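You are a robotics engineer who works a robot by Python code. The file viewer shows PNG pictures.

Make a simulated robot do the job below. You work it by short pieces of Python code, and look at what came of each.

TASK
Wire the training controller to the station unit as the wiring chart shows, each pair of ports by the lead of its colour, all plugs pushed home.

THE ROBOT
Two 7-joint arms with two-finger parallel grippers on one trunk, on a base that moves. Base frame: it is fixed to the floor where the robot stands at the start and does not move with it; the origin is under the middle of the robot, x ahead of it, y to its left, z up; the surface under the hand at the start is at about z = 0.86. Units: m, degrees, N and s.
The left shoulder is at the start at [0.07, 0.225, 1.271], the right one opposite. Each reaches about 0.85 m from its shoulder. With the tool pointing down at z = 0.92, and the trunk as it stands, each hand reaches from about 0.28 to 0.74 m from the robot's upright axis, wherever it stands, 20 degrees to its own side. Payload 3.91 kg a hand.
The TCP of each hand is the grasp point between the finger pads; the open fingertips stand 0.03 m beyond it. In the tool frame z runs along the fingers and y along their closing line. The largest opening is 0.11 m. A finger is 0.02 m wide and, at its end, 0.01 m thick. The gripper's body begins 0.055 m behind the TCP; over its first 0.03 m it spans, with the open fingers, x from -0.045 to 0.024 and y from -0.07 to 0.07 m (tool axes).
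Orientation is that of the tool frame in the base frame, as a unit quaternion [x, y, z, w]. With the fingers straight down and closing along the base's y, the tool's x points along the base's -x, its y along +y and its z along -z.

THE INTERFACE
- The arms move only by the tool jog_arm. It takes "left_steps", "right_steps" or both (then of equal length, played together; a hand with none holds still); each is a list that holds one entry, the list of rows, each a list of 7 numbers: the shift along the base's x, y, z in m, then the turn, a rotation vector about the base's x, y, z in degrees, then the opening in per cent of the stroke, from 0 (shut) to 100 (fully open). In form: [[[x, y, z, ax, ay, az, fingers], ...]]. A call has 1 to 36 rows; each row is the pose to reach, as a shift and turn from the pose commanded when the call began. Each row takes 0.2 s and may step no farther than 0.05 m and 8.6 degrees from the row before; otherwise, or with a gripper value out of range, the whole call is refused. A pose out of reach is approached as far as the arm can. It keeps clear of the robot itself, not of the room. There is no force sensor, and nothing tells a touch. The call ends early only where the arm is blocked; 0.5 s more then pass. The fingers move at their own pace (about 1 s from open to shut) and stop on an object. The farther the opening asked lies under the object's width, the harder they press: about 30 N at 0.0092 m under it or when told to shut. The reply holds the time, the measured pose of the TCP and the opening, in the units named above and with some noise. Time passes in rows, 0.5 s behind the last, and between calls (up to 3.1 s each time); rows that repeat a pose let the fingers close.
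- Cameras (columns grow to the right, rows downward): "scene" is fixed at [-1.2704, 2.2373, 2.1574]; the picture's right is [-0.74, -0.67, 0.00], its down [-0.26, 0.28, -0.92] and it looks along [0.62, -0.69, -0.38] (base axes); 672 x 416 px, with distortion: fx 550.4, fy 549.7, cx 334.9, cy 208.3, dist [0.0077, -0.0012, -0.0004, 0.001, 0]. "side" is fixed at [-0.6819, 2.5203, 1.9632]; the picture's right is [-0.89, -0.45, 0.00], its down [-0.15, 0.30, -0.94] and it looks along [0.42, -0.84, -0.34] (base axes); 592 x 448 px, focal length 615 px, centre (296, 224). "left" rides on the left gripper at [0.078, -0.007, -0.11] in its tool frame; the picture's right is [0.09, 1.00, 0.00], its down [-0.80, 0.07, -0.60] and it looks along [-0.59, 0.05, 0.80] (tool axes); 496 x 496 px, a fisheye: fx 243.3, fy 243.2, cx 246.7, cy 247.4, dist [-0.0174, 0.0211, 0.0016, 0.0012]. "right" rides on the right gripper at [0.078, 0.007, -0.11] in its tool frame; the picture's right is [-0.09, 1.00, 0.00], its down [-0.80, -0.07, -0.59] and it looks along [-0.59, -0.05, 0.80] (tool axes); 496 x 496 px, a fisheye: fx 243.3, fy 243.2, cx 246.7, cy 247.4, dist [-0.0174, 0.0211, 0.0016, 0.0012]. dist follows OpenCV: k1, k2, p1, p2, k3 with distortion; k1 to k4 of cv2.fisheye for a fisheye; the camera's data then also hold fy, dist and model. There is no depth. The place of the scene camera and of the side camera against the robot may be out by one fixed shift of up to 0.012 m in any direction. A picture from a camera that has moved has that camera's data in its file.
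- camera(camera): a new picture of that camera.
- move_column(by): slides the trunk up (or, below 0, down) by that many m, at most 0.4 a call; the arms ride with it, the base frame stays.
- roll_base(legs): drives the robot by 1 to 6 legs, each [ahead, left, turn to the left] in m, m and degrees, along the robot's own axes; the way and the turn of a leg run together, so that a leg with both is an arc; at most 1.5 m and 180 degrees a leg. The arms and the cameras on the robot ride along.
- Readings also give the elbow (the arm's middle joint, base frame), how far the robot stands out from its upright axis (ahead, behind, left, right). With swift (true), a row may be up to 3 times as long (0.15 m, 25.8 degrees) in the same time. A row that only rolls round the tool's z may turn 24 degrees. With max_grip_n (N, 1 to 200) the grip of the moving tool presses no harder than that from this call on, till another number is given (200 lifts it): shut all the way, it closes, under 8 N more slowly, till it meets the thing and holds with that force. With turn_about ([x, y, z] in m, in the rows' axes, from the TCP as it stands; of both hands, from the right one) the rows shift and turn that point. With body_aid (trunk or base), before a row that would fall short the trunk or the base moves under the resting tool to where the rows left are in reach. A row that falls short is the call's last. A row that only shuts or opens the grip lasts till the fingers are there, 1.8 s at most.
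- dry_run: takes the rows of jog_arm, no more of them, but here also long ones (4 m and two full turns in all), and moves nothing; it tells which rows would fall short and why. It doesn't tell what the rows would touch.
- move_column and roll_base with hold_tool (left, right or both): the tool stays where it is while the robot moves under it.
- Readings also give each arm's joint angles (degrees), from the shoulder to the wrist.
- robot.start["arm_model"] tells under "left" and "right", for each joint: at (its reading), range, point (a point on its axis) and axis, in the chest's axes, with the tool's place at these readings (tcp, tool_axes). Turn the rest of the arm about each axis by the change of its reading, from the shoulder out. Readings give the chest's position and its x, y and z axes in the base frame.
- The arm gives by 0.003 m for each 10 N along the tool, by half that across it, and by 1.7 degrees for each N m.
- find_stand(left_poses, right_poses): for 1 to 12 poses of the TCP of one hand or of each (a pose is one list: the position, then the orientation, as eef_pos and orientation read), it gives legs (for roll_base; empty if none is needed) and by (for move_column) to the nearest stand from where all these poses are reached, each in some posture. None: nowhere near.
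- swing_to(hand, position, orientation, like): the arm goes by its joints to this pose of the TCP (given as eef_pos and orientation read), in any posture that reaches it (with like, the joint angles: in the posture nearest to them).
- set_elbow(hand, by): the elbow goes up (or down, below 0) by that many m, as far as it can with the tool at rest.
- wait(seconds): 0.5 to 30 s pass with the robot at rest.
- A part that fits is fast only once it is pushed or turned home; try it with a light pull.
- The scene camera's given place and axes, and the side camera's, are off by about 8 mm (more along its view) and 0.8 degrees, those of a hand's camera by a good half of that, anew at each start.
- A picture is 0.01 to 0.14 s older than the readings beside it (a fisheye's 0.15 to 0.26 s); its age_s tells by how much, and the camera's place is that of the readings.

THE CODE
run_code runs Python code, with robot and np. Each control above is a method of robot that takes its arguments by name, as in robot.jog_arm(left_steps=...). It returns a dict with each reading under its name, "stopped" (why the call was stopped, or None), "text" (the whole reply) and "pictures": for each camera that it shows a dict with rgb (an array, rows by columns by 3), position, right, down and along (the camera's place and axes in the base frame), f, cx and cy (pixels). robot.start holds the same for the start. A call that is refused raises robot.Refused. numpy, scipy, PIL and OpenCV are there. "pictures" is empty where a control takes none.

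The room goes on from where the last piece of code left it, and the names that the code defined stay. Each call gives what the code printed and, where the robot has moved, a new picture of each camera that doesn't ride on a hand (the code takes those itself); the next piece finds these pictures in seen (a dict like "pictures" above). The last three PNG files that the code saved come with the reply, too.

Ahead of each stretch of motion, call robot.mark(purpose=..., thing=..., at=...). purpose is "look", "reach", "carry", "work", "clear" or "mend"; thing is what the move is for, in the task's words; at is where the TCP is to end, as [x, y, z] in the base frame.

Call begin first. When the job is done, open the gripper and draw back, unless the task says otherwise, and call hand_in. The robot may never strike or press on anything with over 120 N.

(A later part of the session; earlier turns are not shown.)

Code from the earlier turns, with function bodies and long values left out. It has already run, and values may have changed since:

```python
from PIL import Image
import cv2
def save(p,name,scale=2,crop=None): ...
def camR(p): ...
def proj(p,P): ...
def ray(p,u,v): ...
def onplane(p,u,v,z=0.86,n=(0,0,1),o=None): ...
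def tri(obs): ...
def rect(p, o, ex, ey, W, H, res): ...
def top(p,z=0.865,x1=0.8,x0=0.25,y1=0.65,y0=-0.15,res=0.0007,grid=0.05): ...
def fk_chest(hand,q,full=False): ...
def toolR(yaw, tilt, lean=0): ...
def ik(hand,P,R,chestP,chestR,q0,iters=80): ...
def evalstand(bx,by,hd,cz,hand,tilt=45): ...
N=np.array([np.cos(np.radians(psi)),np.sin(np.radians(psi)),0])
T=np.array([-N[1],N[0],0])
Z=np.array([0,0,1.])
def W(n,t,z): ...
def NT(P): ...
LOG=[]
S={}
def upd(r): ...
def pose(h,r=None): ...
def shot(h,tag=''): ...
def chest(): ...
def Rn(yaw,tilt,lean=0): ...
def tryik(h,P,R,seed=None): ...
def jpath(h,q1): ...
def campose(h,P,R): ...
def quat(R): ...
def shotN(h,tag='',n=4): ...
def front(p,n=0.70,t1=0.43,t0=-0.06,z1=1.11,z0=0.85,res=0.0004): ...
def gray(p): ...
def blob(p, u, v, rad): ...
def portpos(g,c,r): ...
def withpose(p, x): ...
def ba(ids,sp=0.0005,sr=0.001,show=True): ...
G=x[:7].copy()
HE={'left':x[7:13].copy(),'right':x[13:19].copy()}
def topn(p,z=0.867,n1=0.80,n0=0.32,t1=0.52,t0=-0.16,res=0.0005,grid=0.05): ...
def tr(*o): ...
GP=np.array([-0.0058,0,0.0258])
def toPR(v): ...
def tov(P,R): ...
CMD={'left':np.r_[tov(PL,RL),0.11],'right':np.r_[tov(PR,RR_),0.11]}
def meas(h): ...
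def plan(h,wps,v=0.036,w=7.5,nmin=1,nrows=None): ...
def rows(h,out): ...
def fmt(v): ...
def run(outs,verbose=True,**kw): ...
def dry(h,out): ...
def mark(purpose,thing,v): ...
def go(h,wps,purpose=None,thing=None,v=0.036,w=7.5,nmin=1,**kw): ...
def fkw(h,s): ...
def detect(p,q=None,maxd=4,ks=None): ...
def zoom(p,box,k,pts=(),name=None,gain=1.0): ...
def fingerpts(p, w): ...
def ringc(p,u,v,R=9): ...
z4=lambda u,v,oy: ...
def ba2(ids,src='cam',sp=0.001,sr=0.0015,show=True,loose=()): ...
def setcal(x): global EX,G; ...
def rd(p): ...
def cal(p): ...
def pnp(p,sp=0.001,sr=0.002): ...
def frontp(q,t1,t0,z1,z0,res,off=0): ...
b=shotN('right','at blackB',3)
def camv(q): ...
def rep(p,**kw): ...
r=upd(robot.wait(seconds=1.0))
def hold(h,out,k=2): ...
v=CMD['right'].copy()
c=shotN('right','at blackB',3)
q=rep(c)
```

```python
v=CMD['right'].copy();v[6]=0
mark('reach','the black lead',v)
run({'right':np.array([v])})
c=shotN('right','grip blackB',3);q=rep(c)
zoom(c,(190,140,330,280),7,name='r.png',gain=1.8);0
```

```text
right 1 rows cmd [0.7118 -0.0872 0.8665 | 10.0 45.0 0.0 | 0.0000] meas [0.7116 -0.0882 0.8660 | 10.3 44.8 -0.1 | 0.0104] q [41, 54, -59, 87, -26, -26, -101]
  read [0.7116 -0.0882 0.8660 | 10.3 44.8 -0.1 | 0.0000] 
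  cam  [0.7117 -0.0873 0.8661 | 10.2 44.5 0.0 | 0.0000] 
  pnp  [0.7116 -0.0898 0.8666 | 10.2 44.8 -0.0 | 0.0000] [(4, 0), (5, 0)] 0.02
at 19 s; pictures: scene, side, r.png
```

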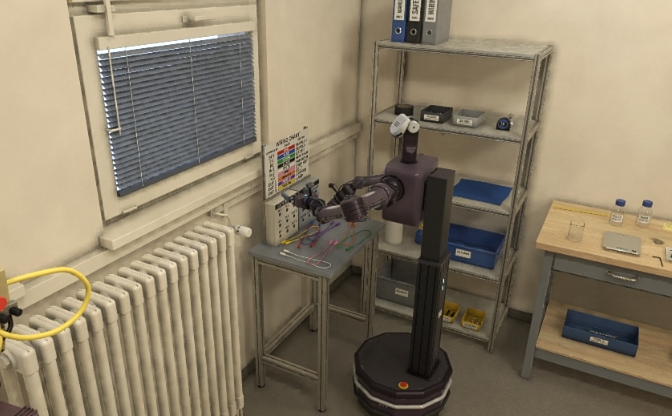

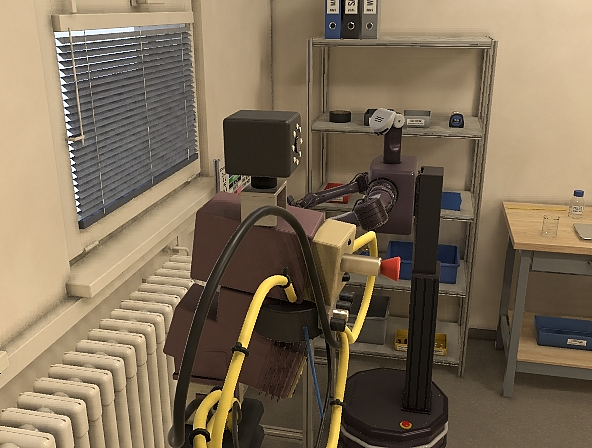

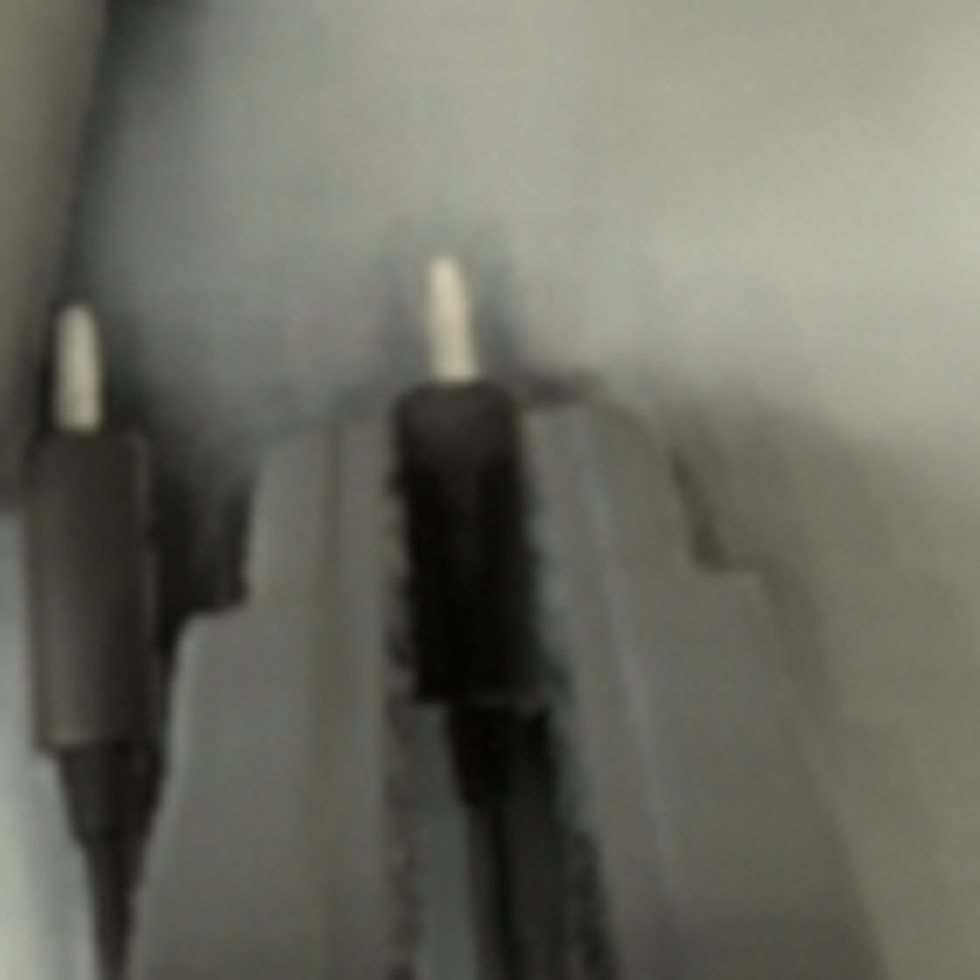

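```python
GRIP0=c
def pin(p,u0,v0,show=None):
    # bright metal pin near (u0,v0): returns its tip and base pixels (pin runs upward in the picture)
    g=gray(p).astype(np.float32);k=6
    xs=np.arange(-10*k,10*k+1)/k;ys=np.arange(-18*k,18*k+1)/k;X,Y=np.meshgrid(u0+xs,v0+ys)
    return cv2.remap(g,X.astype(np.float32),Y.astype(np.float32),cv2.INTER_CUBIC)
pt=NT(portpos(G,4,0));print(pt)
oR=plan('right',[[0.700,-0.089,0.895,9,45,0,0],[0.665,-0.04,0.915,5,45,0,0],[0.660,0.05,0.909,1,45,0,0],[0.672,pt[1]-0.0005,0.906,0.75,45,0,0]],v=0.03)
oL=plan('left',[[0.60,0.33,1.05,-50,75,0,0.05],[0.615,0.225,0.915,-78,58,0,0.02]])
print(len(oR),len(oL));print(dry('right',oR),dry('left',oL))
n=max(len(oR),len(oL))
oR=plan('right',[[0.700,-0.089,0.895,9,45,0,0],[0.665,-0.04,0.915,5,45,0,0],[0.660,0.05,0.909,1,45,0,0],[0.672,pt[1]-0.0005,0.906,0.75,45,0,0]],nrows=n)
mark('carry','the black lead to NEAR BEAM',oR[-1])
run({'right':hold('right',oR,3),'left':hold('left',oL,3)})
c=shotN('right','pre NEAR',3);q=rep(c);a=shotN('left','obs NEAR',3);qa=rep(a,maxd=8)
save(c,'r.png');save(a,'l.png')
```

```text
[0.71303401 0.06446327 0.90848092]
9 11
every row is in reach every row is in reach
right 14 rows cmd [0.6720 0.0640 0.9060 | 0.8 45.0 0.0 | 0.0000] meas [0.6729 0.0631 0.9059 | 0.9 44.9 0.0 | 0.0104] q [43, 39, -61, 100, -33, -59, -85]
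left 14 rows cmd [0.6150 0.2250 0.9150 | -78.0 58.0 0.0 | 0.0200] meas [0.6141 0.2221 0.9160 | -78.2 57.8 -0.1 | 0.0205] q [50, 43, -64, 85, -44, 16, -139]
  read [0.6729 0.0631 0.9059 | 0.9 44.9 0.0 | 0.0000] 
  cam  [0.6730 0.0642 0.9059 | 0.9 44.7 0.0 | 0.0000] 
  pnp  [0.6726 0.0640 0.9065 | 1.0 44.9 0.0 | 0.0000] [(1, 0), (2, 0), (3, 0), (3, 1), (4, 0), (4, 1), (5, 0), (5, 1)] 0.08
  read [0.6141 0.2221 0.9160 | -78.2 57.8 -0.1 | 0.0000] 
  cam  [0.6137 0.2234 0.9172 | -78.2 57.6 -0.2 | 0.0000] 
  pnp  [0.6129 0.2223 0.9165 | -78.1 57.6 -0.2 | 0.0000] [(1, 1), (2, 0), (2, 1), (3, 0), (3, 1), (4, 0), (4, 1), (5, 0), (5, 1)] 0.05
at 22 s; pictures: scene, side, r.png, l.png
```

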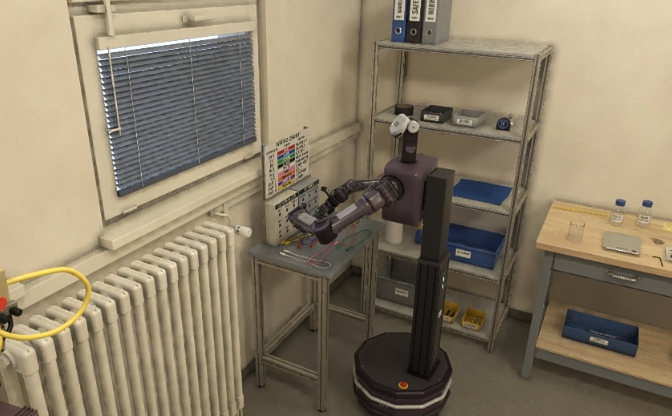

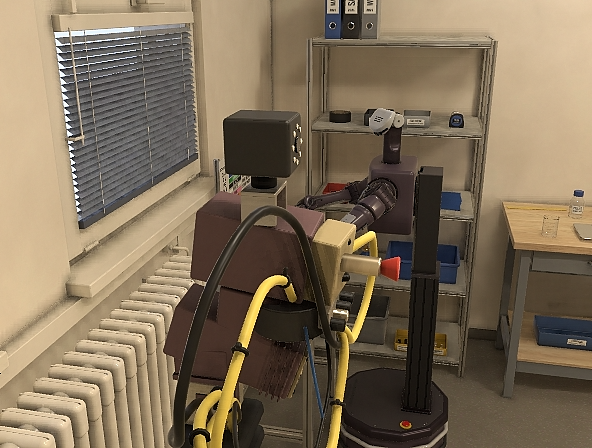

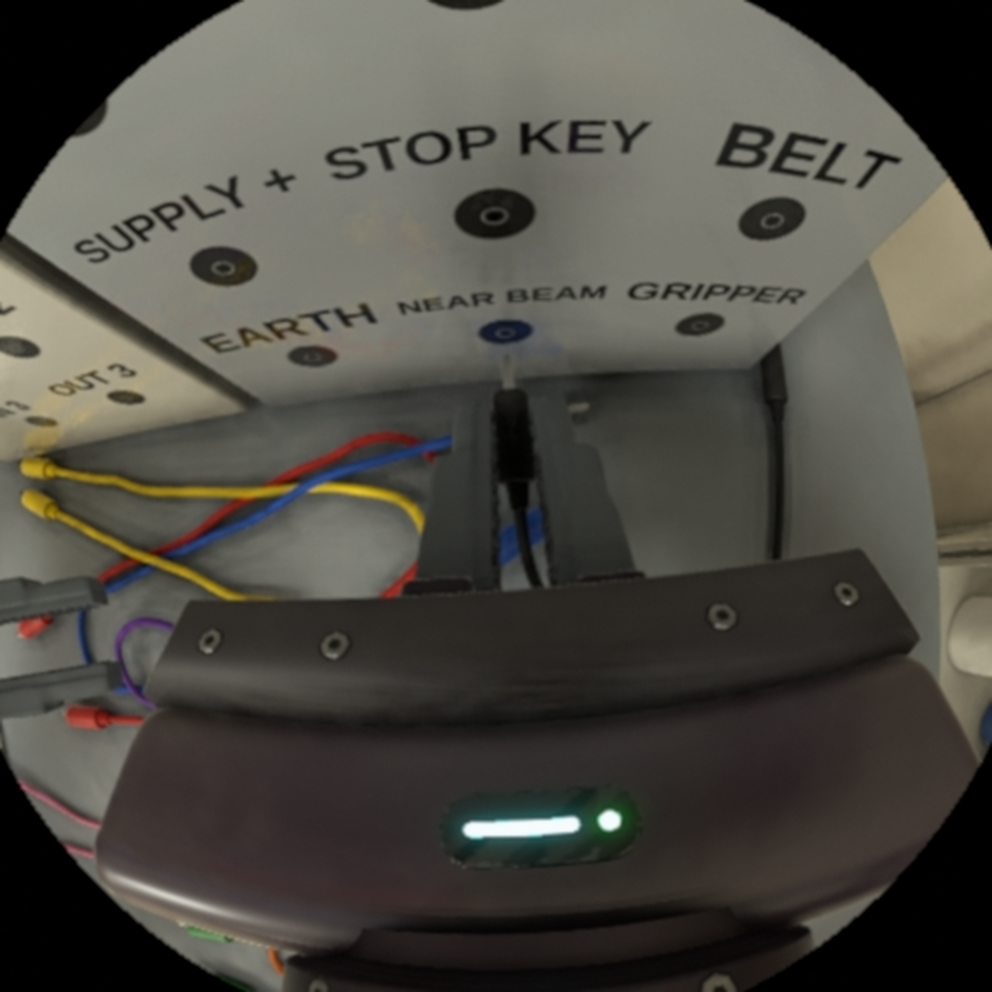

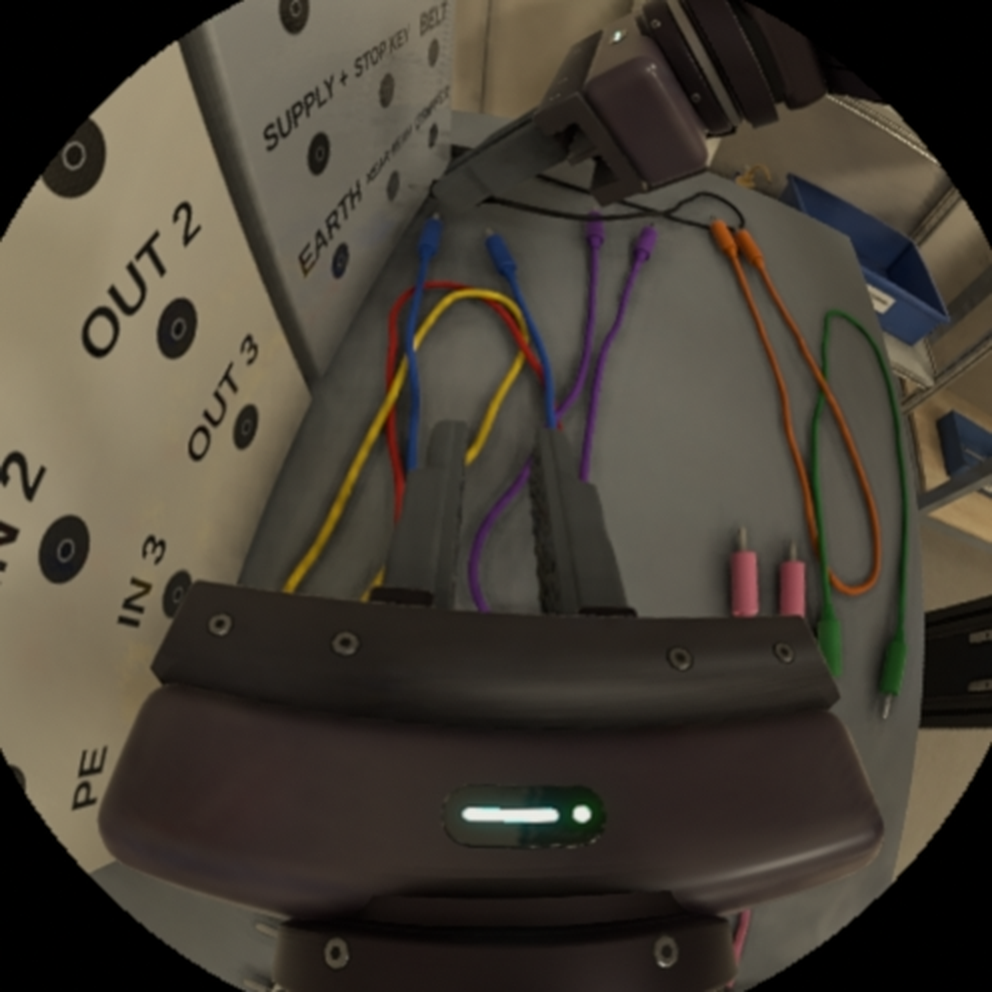

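```python
c=shotN('right','pre NEAR',10);a=shotN('left','obs NEAR',10);detect(c);detect(a,maxd=6)
detect(LOG[7]);detect(LOG[6])
print([(p['id'],p['tag'],len(p.get('obs',{}))) for p in LOG])
x=ba2([0,1,6,7,11,12,13,c['id'],a['id']],'read',loose=(0,1));setcal(x)
q=pnp(c,0.003,0.003);qa=pnp(a,0.003,0.003)
A=zoom(c,(225,150,285,225),12,[proj(q,portpos(G,4,0))],gain=2.0);B=zoom(a,(185,60,260,135),12,[proj(qa,portpos(G,4,0))],gain=2.2)
Image.fromarray(np.hstack([A,B])).save('r.png')
```

```text
[(0, 'start', 6), (1, 'start', 12), (2, 'stand', 9), (3, 'stand', 15), (4, 'chart', 0), (5, 'pile', 0), (6, 'chart', 9), (7, 'pile', 18), (8, 'hover blackB', 0), (9, 'hover blackB', 5), (10, 'at blackB', 3), (11, 'at blackB', 3), (12, 'at blackB', 2), (13, 'grip blackB', 2), (14, 'pre NEAR', 8), (15, 'obs NEAR', 9), (16, 'pre NEAR', 8), (17, 'obs NEAR', 9)]
read cost 23.9
G [0.7118 0.1801 0.9077 0.0683 0.0601 0.0258 0.0125] [0.6 0.5 1.1 0.1 0.1 0.2 1.1]
L [-0.0015 -0.0058 -0.0015 -0.0057  0.0024 -0.0042] [0.3 0.5 1.3 1.5 1.6 1.1]
R [-0.0065 -0.0005  0.0079 -0.0137  0.001   0.0095] [0.1 0.5 1.2 1.4 1.  1. ]
E [ 0.0253 -0.0677  0.0253  0.0461  0.0023 -0.0002] [1.6 1.4 0.8 1.4 0.6 0.9]
0 6 rms 0.02 [ 0.7  0.8 -0.1 -3.   1.2 -0.8]
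1 12 rms 0.03 [-0.3 -0.2  1.8  0.8  2.9  0.5]
6 9 rms 0.09 [-0.4 -0.5  0.7 -0.5 -0.9  0.4]
7 18 rms 0.09 [-0.5  0.3  1.  -0.6 -0.1  0.3]
11 3 rms 0.10 [ 0.5 -0.2 -0.7  0.2 -0.8 -0.4]
12 2 rms 0.05 [ 0.6  0.5 -0.4 -0.1 -0.2 -0.2]
13 2 rms 0.07 [ 0.6 -0.1  0.   0.1 -0.1  0.6]
16 8 rms 0.08 [-1.3  0.1 -0.1  0.6  0.4 -0.3]
17 9 rms 0.06 [ 0.6  0.2 -0.1 -0.5  0.3 -0.4]
[ 0.2 -0.1 -0.2  0.5 -0.5  0.3  0.2 -0.3 -0.1 -0.4  0.6 -0.6  0.7 -0.2
  0.2 -0.7 -0.2 -0.1 -0.1 -0.1  0.1  0.1 -0.3 -0.2  0.3  0.1  1.   0.8
  0.7 -0.9  0.   1.8]
at 22 s; pictures: r.png
```

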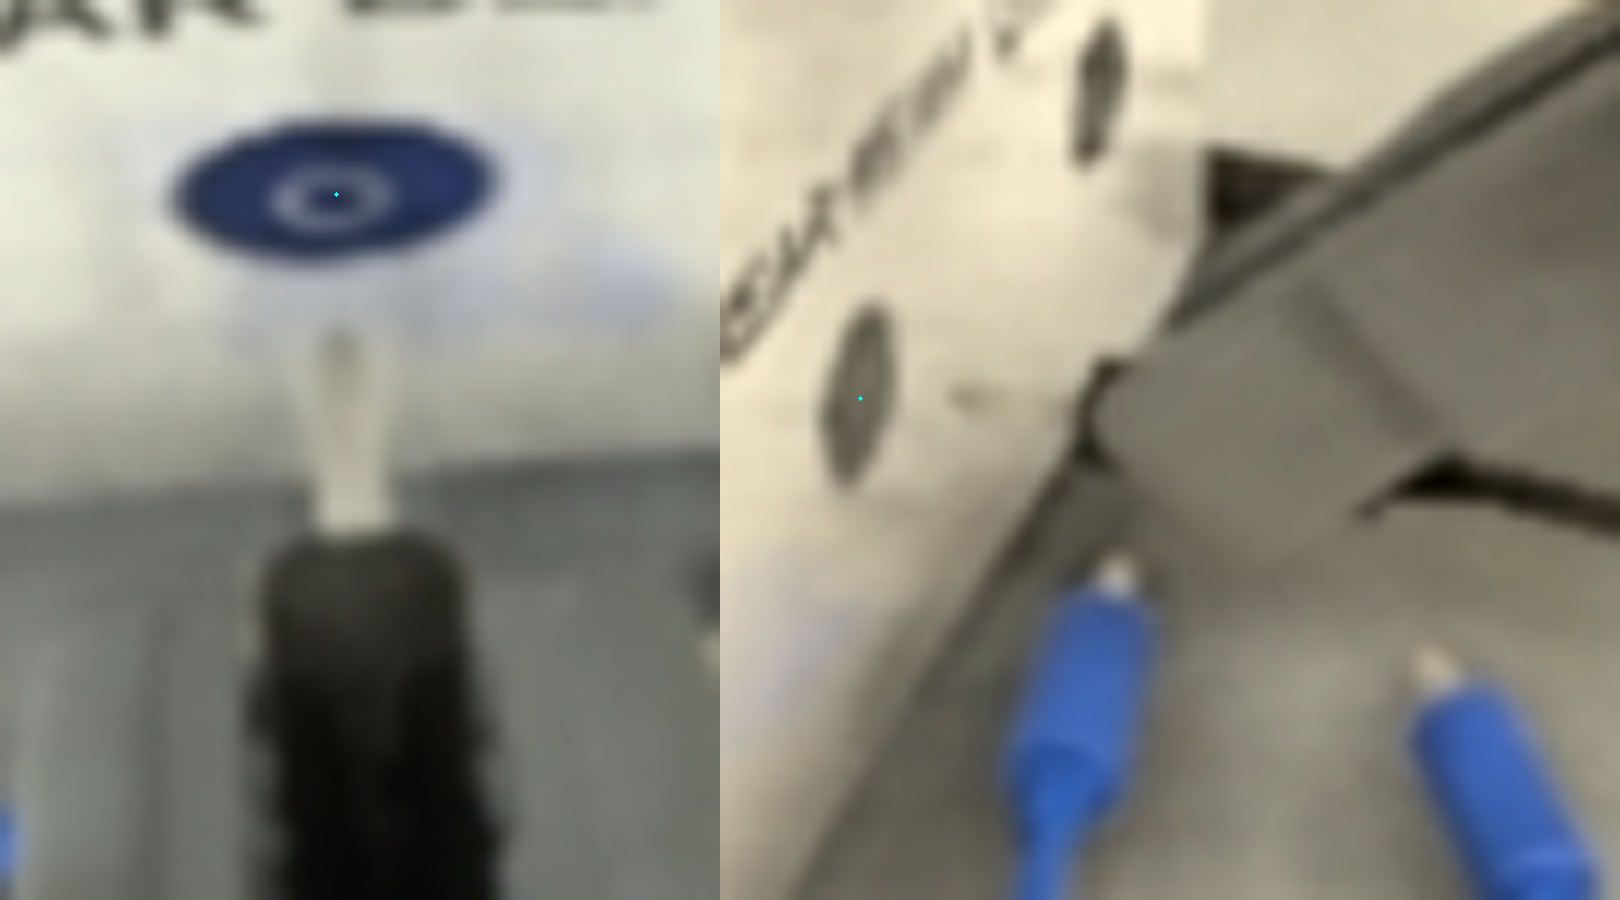

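```python
def PT_(): return np.cos(G[6])*N+np.sin(G[6])*T,np.cross(Z,np.cos(G[6])*N+np.sin(G[6])*T)
def rel(X,k):
    PN,PT=PT_();d=np.asarray(X)-portpos(G,*k);return np.round(np.array([d@PN,d@PT,d[2]])*1000,2)
X,e=tri([(q,252.8,176.8),(qa,203.5,92.7)]);print('tip rel port (in, left, up) mm',rel(X,(4,0)),e)
def intool(q,X):
    v=camv(q);P,R=toPR(v);return R.T@(X-P)
def gpframe(xt):
    # tool point -> (forward, left, up) of the grasp point at 45 deg tilt
    return np.round(toolR(0,45)@(xt-GP)*1000,2)
print('tip in hand',gpframe(intool(q,X)))
q0=pnp(LOG[13],0.002,0.002)
for z in(0.866,0.868,0.870): print(z,gpframe(intool(q0,onplane(q0,190+446/7-.5,140+257/7-.5,z))))
print(fmt(camv(q0)),fmt(camv(q)))
Q={i:pnp(LOG[i],0.003,0.003) for i in (7,9,11,13,16,17)}
print('blueA tip',tr((7,621,405),(9,240,429),(17,2*(185+(1122-720)/12),2*(60+553/12))))
print('blackA tip',tr((13,2*(190+77/7),2*(140+305/7)),(9,2*(160+206/4),2*(150+110/4))))
```

```text
tip rel port (in, left, up) mm [-8.84  0.31  1.38] [array([ 0.1, -0.1]), array([-0.1,  0. ])]
tip in hand [31.51  0.19  3.01]
0.866 [33.15 -0.12  0.07]
0.868 [32.24 -0.12  2.07]
0.87 [31.32 -0.12  4.07]
[0.7117 -0.0890 0.8660 | 10.3 44.8 -0.0 | 0.0000] [0.6729 0.0643 0.9061 | 1.0 45.0 -0.0 | 0.0000]
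blueA tip (array([0.698 , 0.033 , 0.8687]), np.float64(0.5))
blackA tip (array([ 0.7375, -0.0481,  0.8647]), np.float64(0.3))
at 22 s; pictures: none, as the robot has not moved
```

```python
TIP={'right':intool(q,X)}
def tipnow(h,q):
    P,R=toPR(camv(q));return P+R@TIP[h]
def step(h,d,k=3,op=None,nrow=1,verbose=True):
    # d in mm: in, left, up along the panel's axes
    PN,PT=PT_();v0=CMD[h].copy();v=v0.copy();v[:3]+=NT((d[0]*PN+d[1]*PT+d[2]*Z)/1000)
    if op is not None: v[6]=op
    out=np.array([v0+(v-v0)*(i+1)/nrow for i in range(nrow)])
    return run({h:hold(h,out,k)},verbose=verbose)
mark('work','the black lead into NEAR BEAM',CMD['right']+[0.023,0,-0.0014,0,0,0,0])
step('right',[7.0,-0.3,-1.4],k=3)
c=shotN('right','near NEAR',4);a=shotN('left','obs NEAR',4);detect(c);detect(a);c['obs'].pop((4,0),0);a['obs'].pop((4,0),0)
q=pnp(c,0.003,0.003);qa=pnp(a,0.003,0.003);Xt=tipnow('right',q);print(rel(Xt,(4,0)),fmt(camv(q)))
A=zoom(c,(225,150,285,225),12,proj(q,[portpos(G,4,0),Xt]),gain=2.0);B=zoom(a,(185,60,260,135),12,proj(qa,[portpos(G,4,0),Xt]),gain=2.2)
Image.fromarray(np.hstack([A,B])).save('r.png')
```

```text
right 4 rows cmd [0.6790 0.0638 0.9046 | 0.8 45.0 0.0 | 0.0000] meas [0.6790 0.0624 0.9048 | 1.0 45.1 0.1 | 0.0104] q [44, 39, -61, 98, -32, -58, -85]
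[-2.24 -0.32 -0.65] [0.6795 0.0637 0.9041 | 1.0 44.9 -0.0 | 0.0000]
at 23 s; pictures: scene, side, r.png
```

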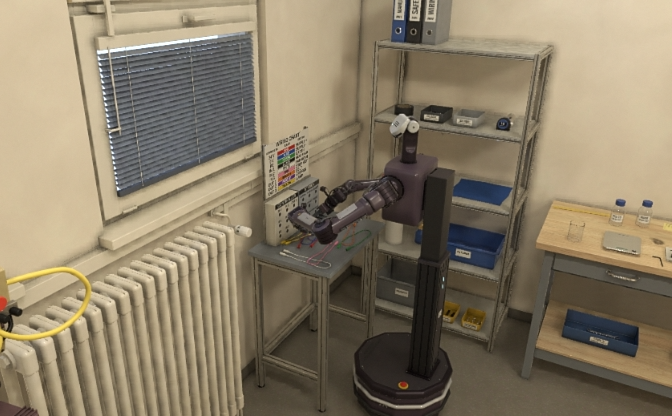

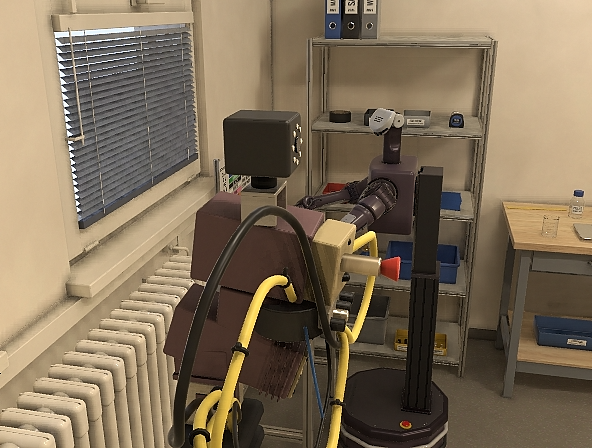

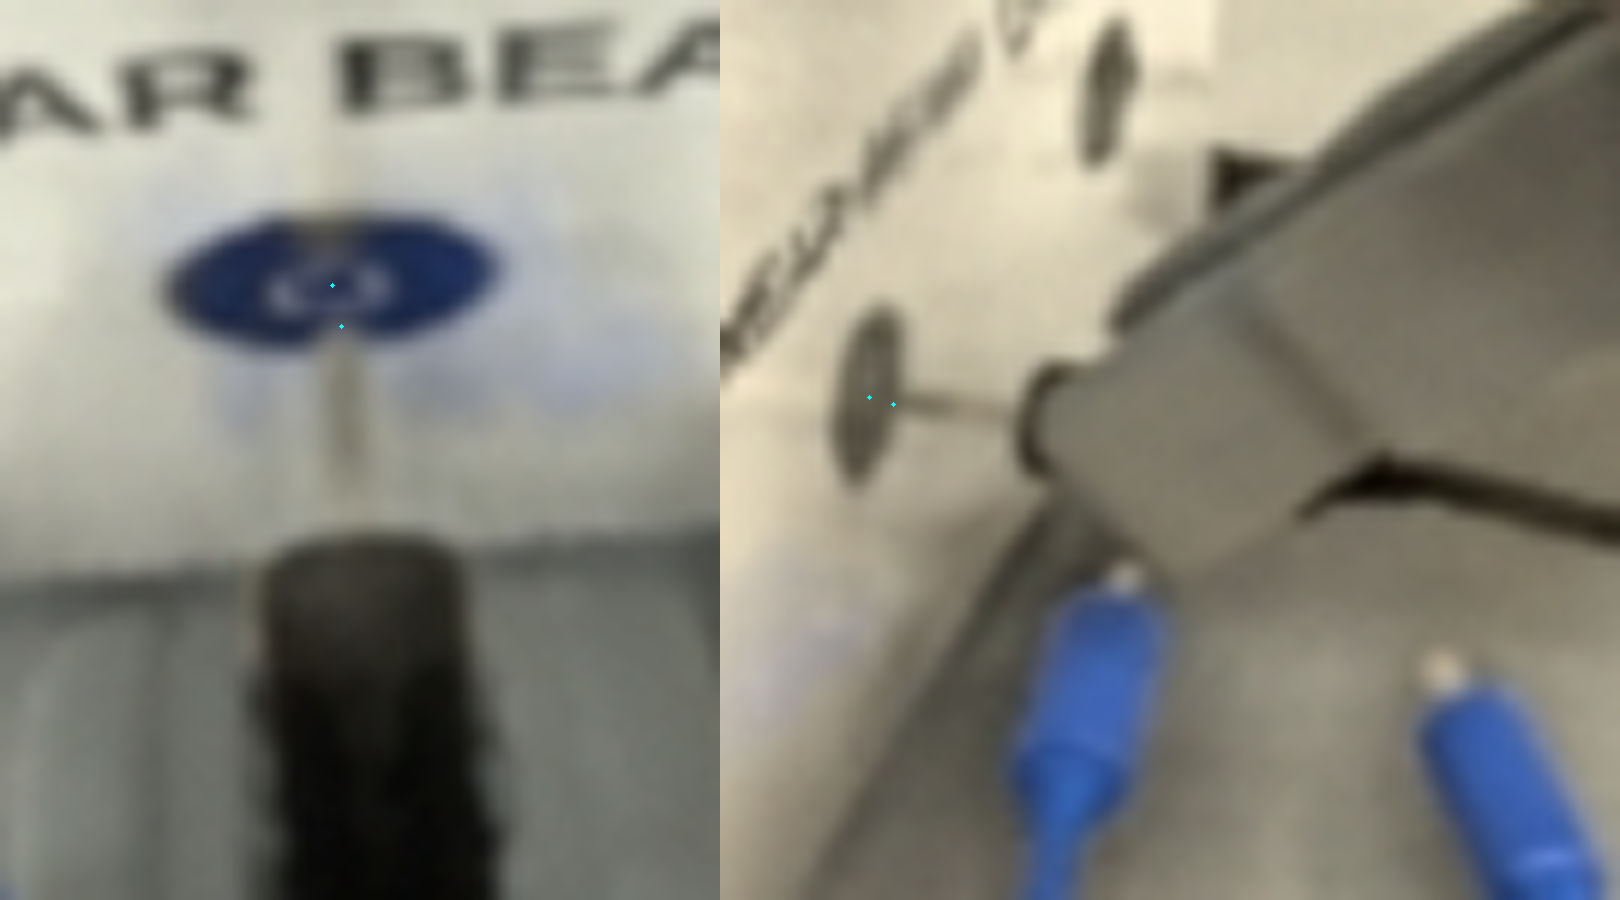

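```python
def look2(k,box=(225,150,285,235),boxa=(185,60,260,145),gain=2.0):
    global c,a,q,qa
    c=shotN('right','ins',4);a=shotN('left','obs',4);detect(c);detect(a);c['obs'].pop(k,0);a['obs'].pop(k,0)
    q=pnp(c,0.003,0.003);qa=pnp(a,0.003,0.003);Xt=tipnow('right',q);print('tip',rel(Xt,k),fmt(camv(q)))
    A=zoom(c,box,12,proj(q,[portpos(G,*k),Xt]),gain=gain);B=zoom(a,boxa,12,proj(qa,[portpos(G,*k),Xt]),gain=2.2)
    Image.fromarray(np.hstack([A,B])).save('r.png')
step('right',[1.5,0.4,0.5],k=0,verbose=False) if False else None
PN,PT=PT_();v0=CMD['right'].copy()
def offs(v0,ds,op=None):
    PN,PT=PT_();out=[]
    for d in ds:
        v=v0.copy();v[:3]+=NT((d[0]*PN+d[1]*PT+d[2]*Z)/1000)
        if op is not None: v[6]=op
        out.append(v)
    return np.array(out)
run({'right':hold('right',offs(v0,[(1.5,.4,.5),(4.5,.4,.5),(7.5,.4,.5)]),2)})
look2((4,0))
```

```text
right 5 rows cmd [0.6865 0.0642 0.9051 | 0.8 45.0 0.0 | 0.0000] meas [0.6855 0.0635 0.9050 | 0.9 44.6 -0.1 | 0.0104] q [44, 38, -61, 97, -33, -58, -85]
tip [ 3.65 -0.1  -0.29] [0.6854 0.0640 0.9045 | 1.0 44.7 -0.0 | 0.0000]
at 24 s; pictures: scene, side, r.png
```

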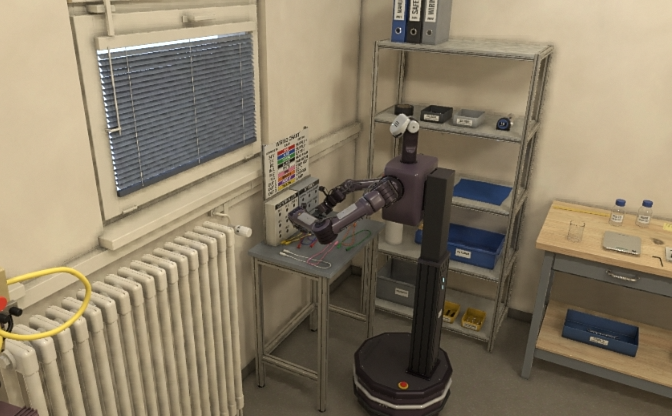

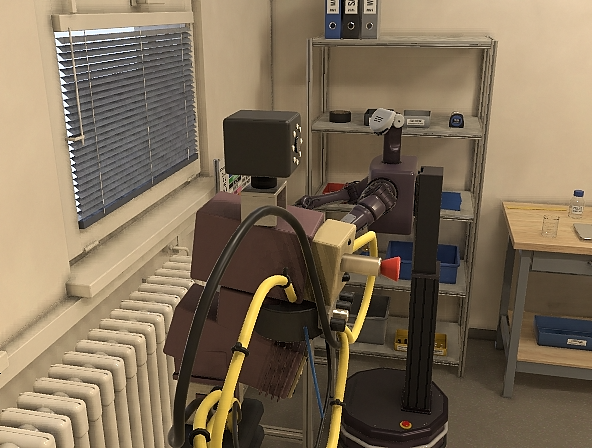

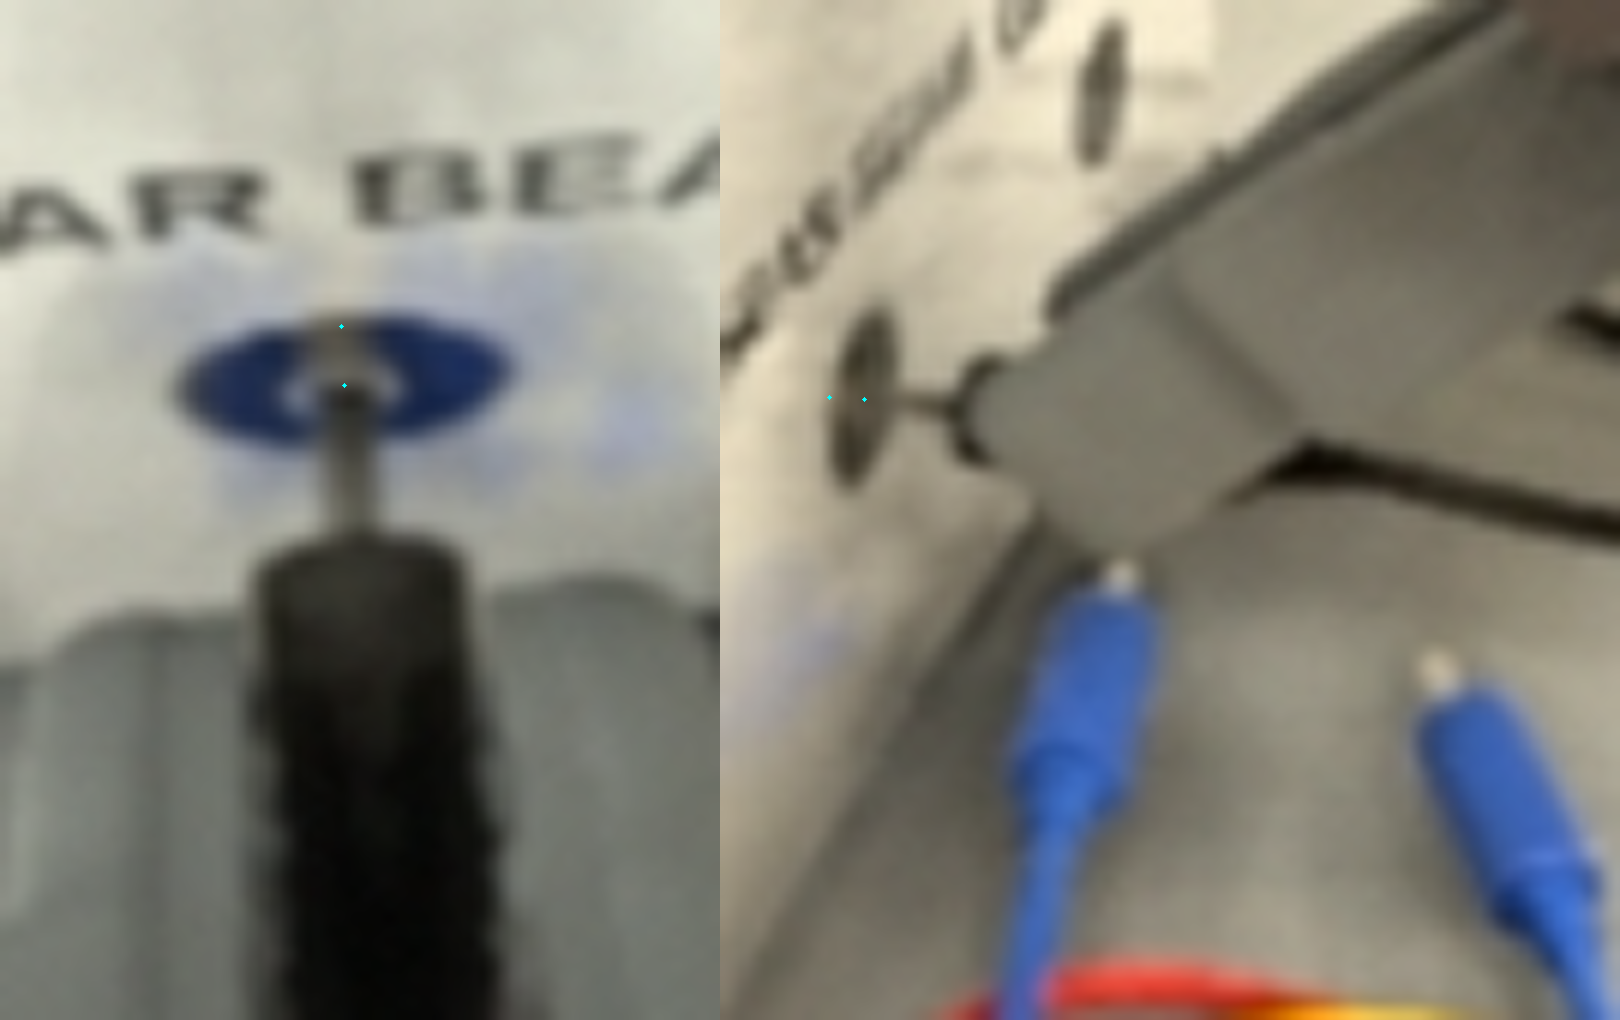

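```python
run({'right':hold('right',offs(CMD['right'],[(4,0,0),(8,0,0),(11.5,0,0)]),2)})
look2((4,0))
```

```text
right 5 rows cmd [0.6980 0.0644 0.9051 | 0.8 45.0 0.0 | 0.0000] meas [0.6948 0.0645 0.9044 | 0.8 44.7 -0.0 | 0.0104] q [45, 36, -61, 94, -33, -57, -86]
tip [12.85 -0.18 -0.07] [0.6946 0.0641 0.9048 | 0.8 44.6 -0.1 | 0.0000]
at 25 s; pictures: scene, side, r.png
```

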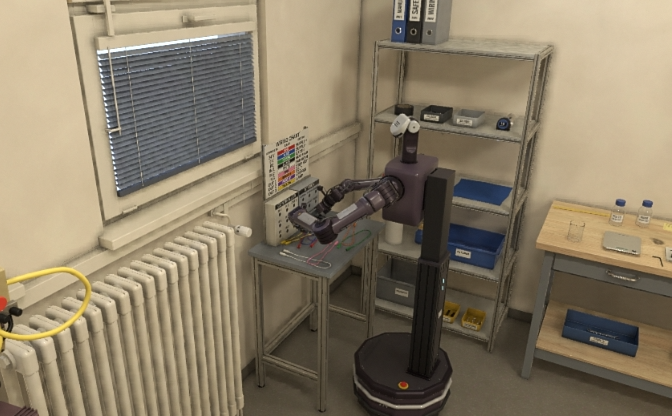

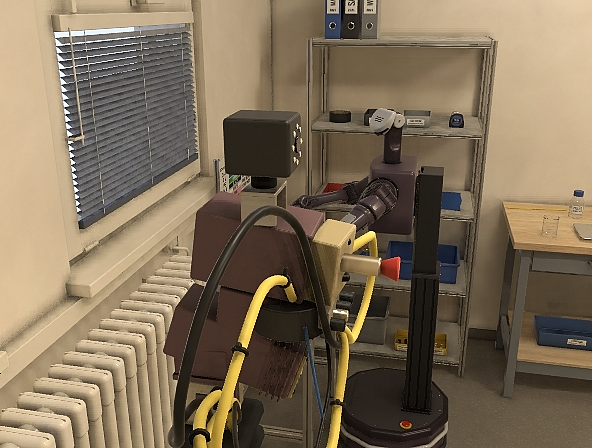

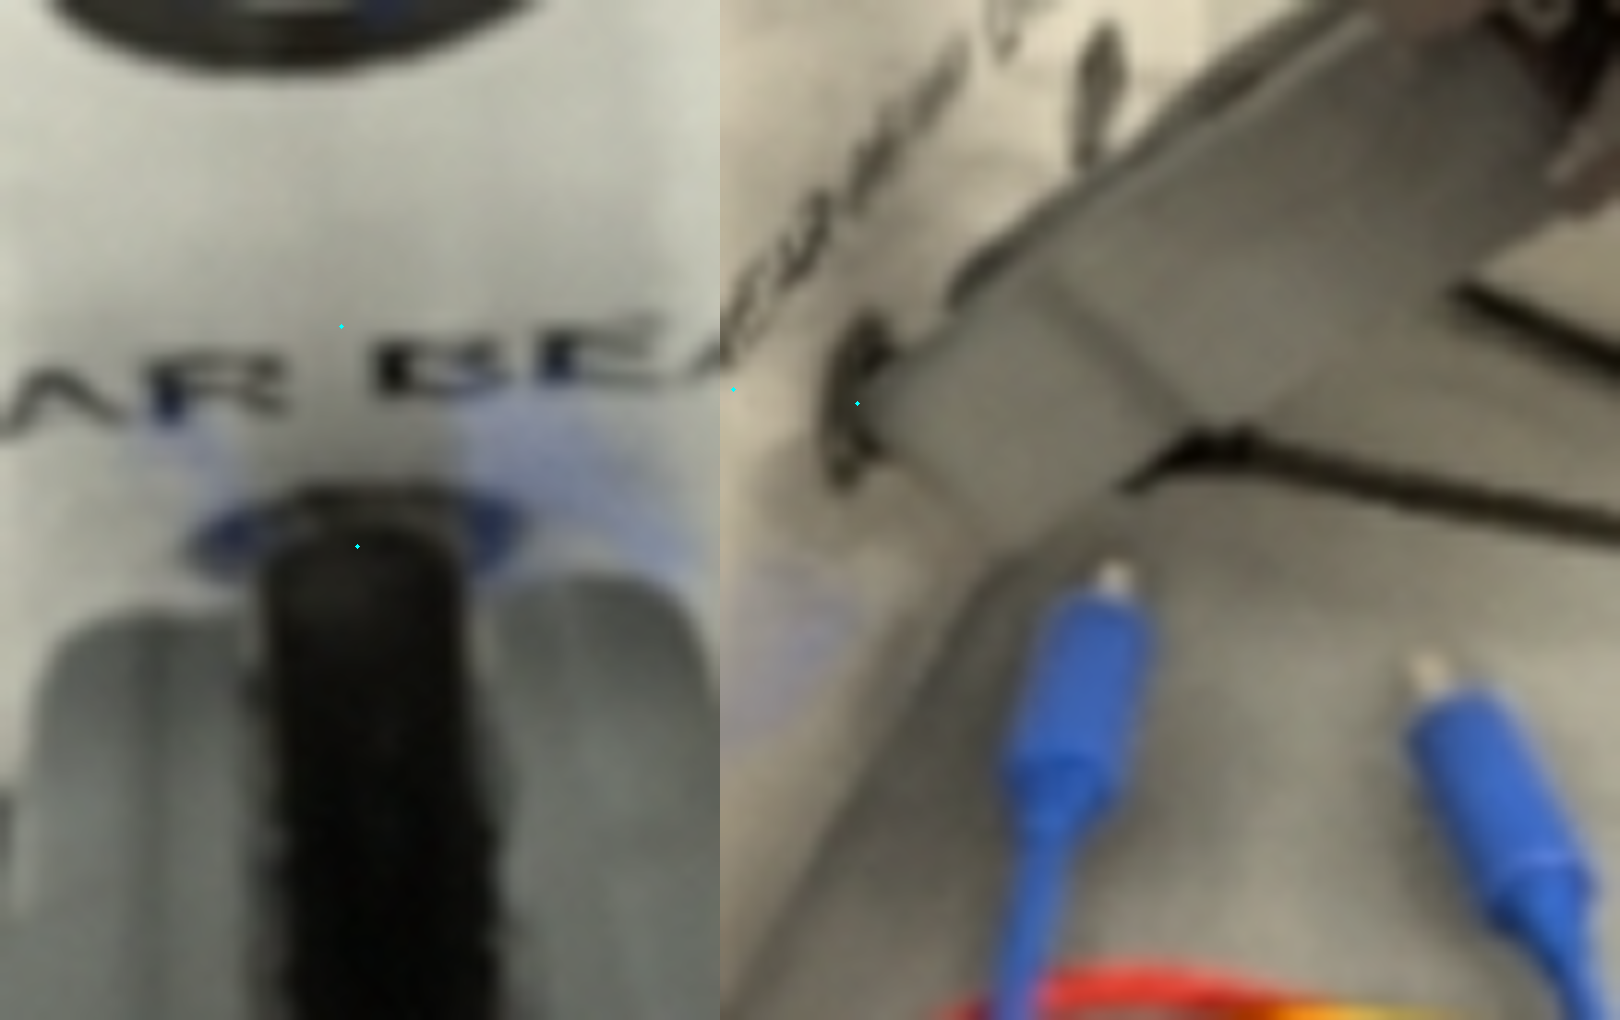

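```python
run({'right':hold('right',offs(CMD['right'],[(3,0,0)]),2)})
look2((4,0))
```

```text
right 3 rows cmd [0.7010 0.0644 0.9051 | 0.8 45.0 0.0 | 0.0000] meas [0.6975 0.0629 0.9049 | 0.8 44.5 -0.2 | 0.0104] q [46, 36, -61, 94, -34, -57, -86]
tip [14.34 -0.03 -0.28] [0.6960 0.0642 0.9047 | 0.9 44.5 -0.1 | 0.0000]
at 26 s; pictures: scene, side, r.png
```

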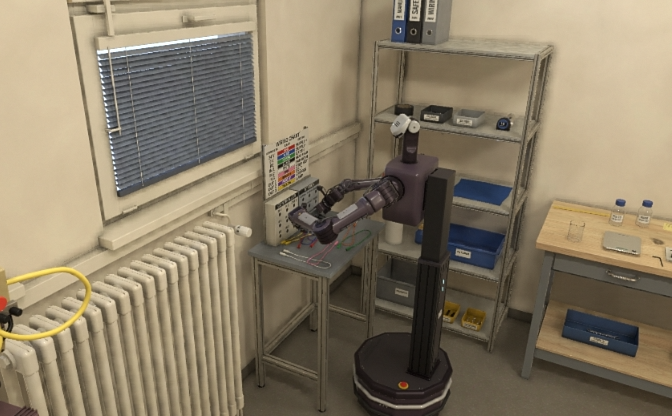

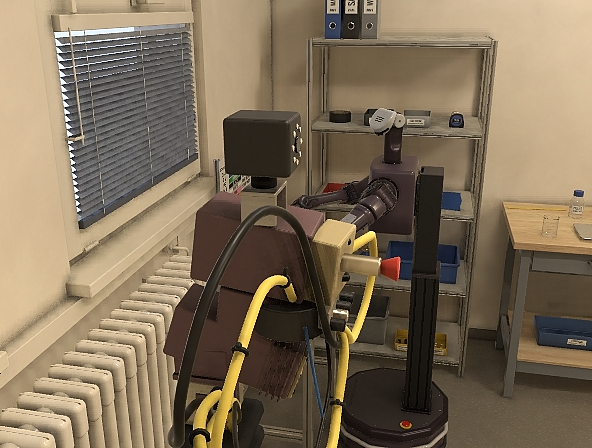

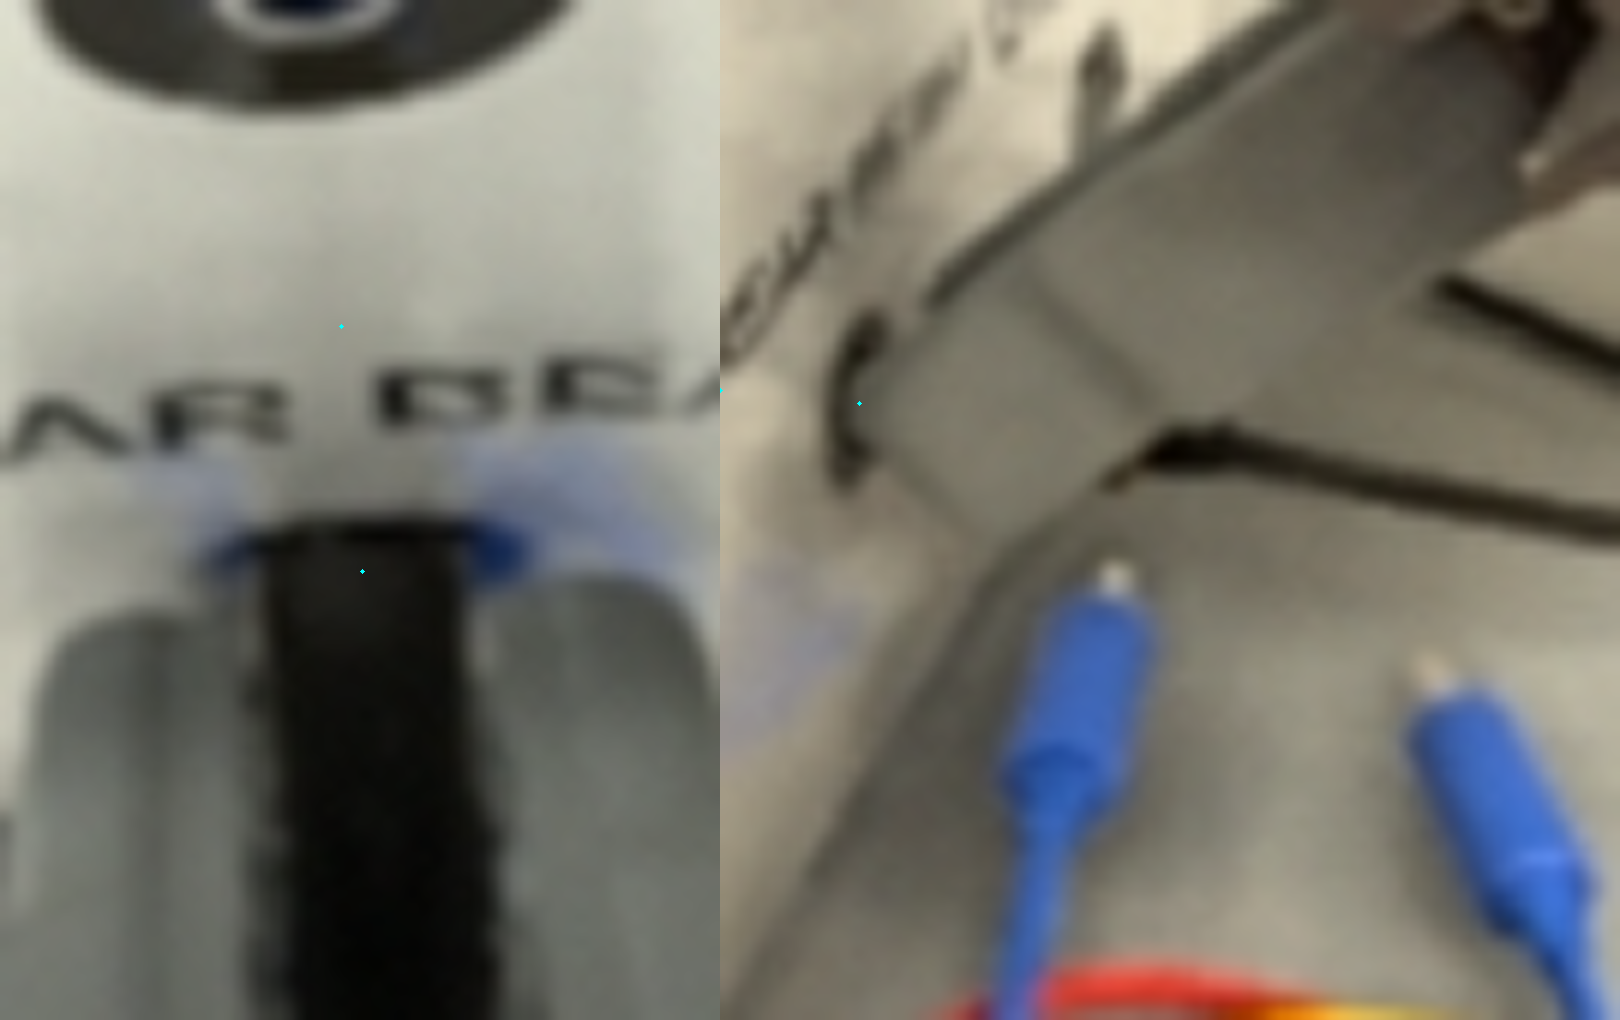

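```python
run({'right':hold('right',offs(CMD['right'],[(2.5,0,0)]),2)})
look2((4,0))
```

```text
right 3 rows cmd [0.7035 0.0645 0.9051 | 0.8 45.0 0.0 | 0.0000] meas [0.6975 0.0628 0.9050 | 0.9 44.4 -0.3 | 0.0104] q [46, 36, -61, 93, -34, -56, -86]
tip [14.37 -0.02 -0.33] [0.6961 0.0642 0.9047 | 0.9 44.4 -0.3 | 0.0000]
at 27 s; pictures: scene, side, r.png
```

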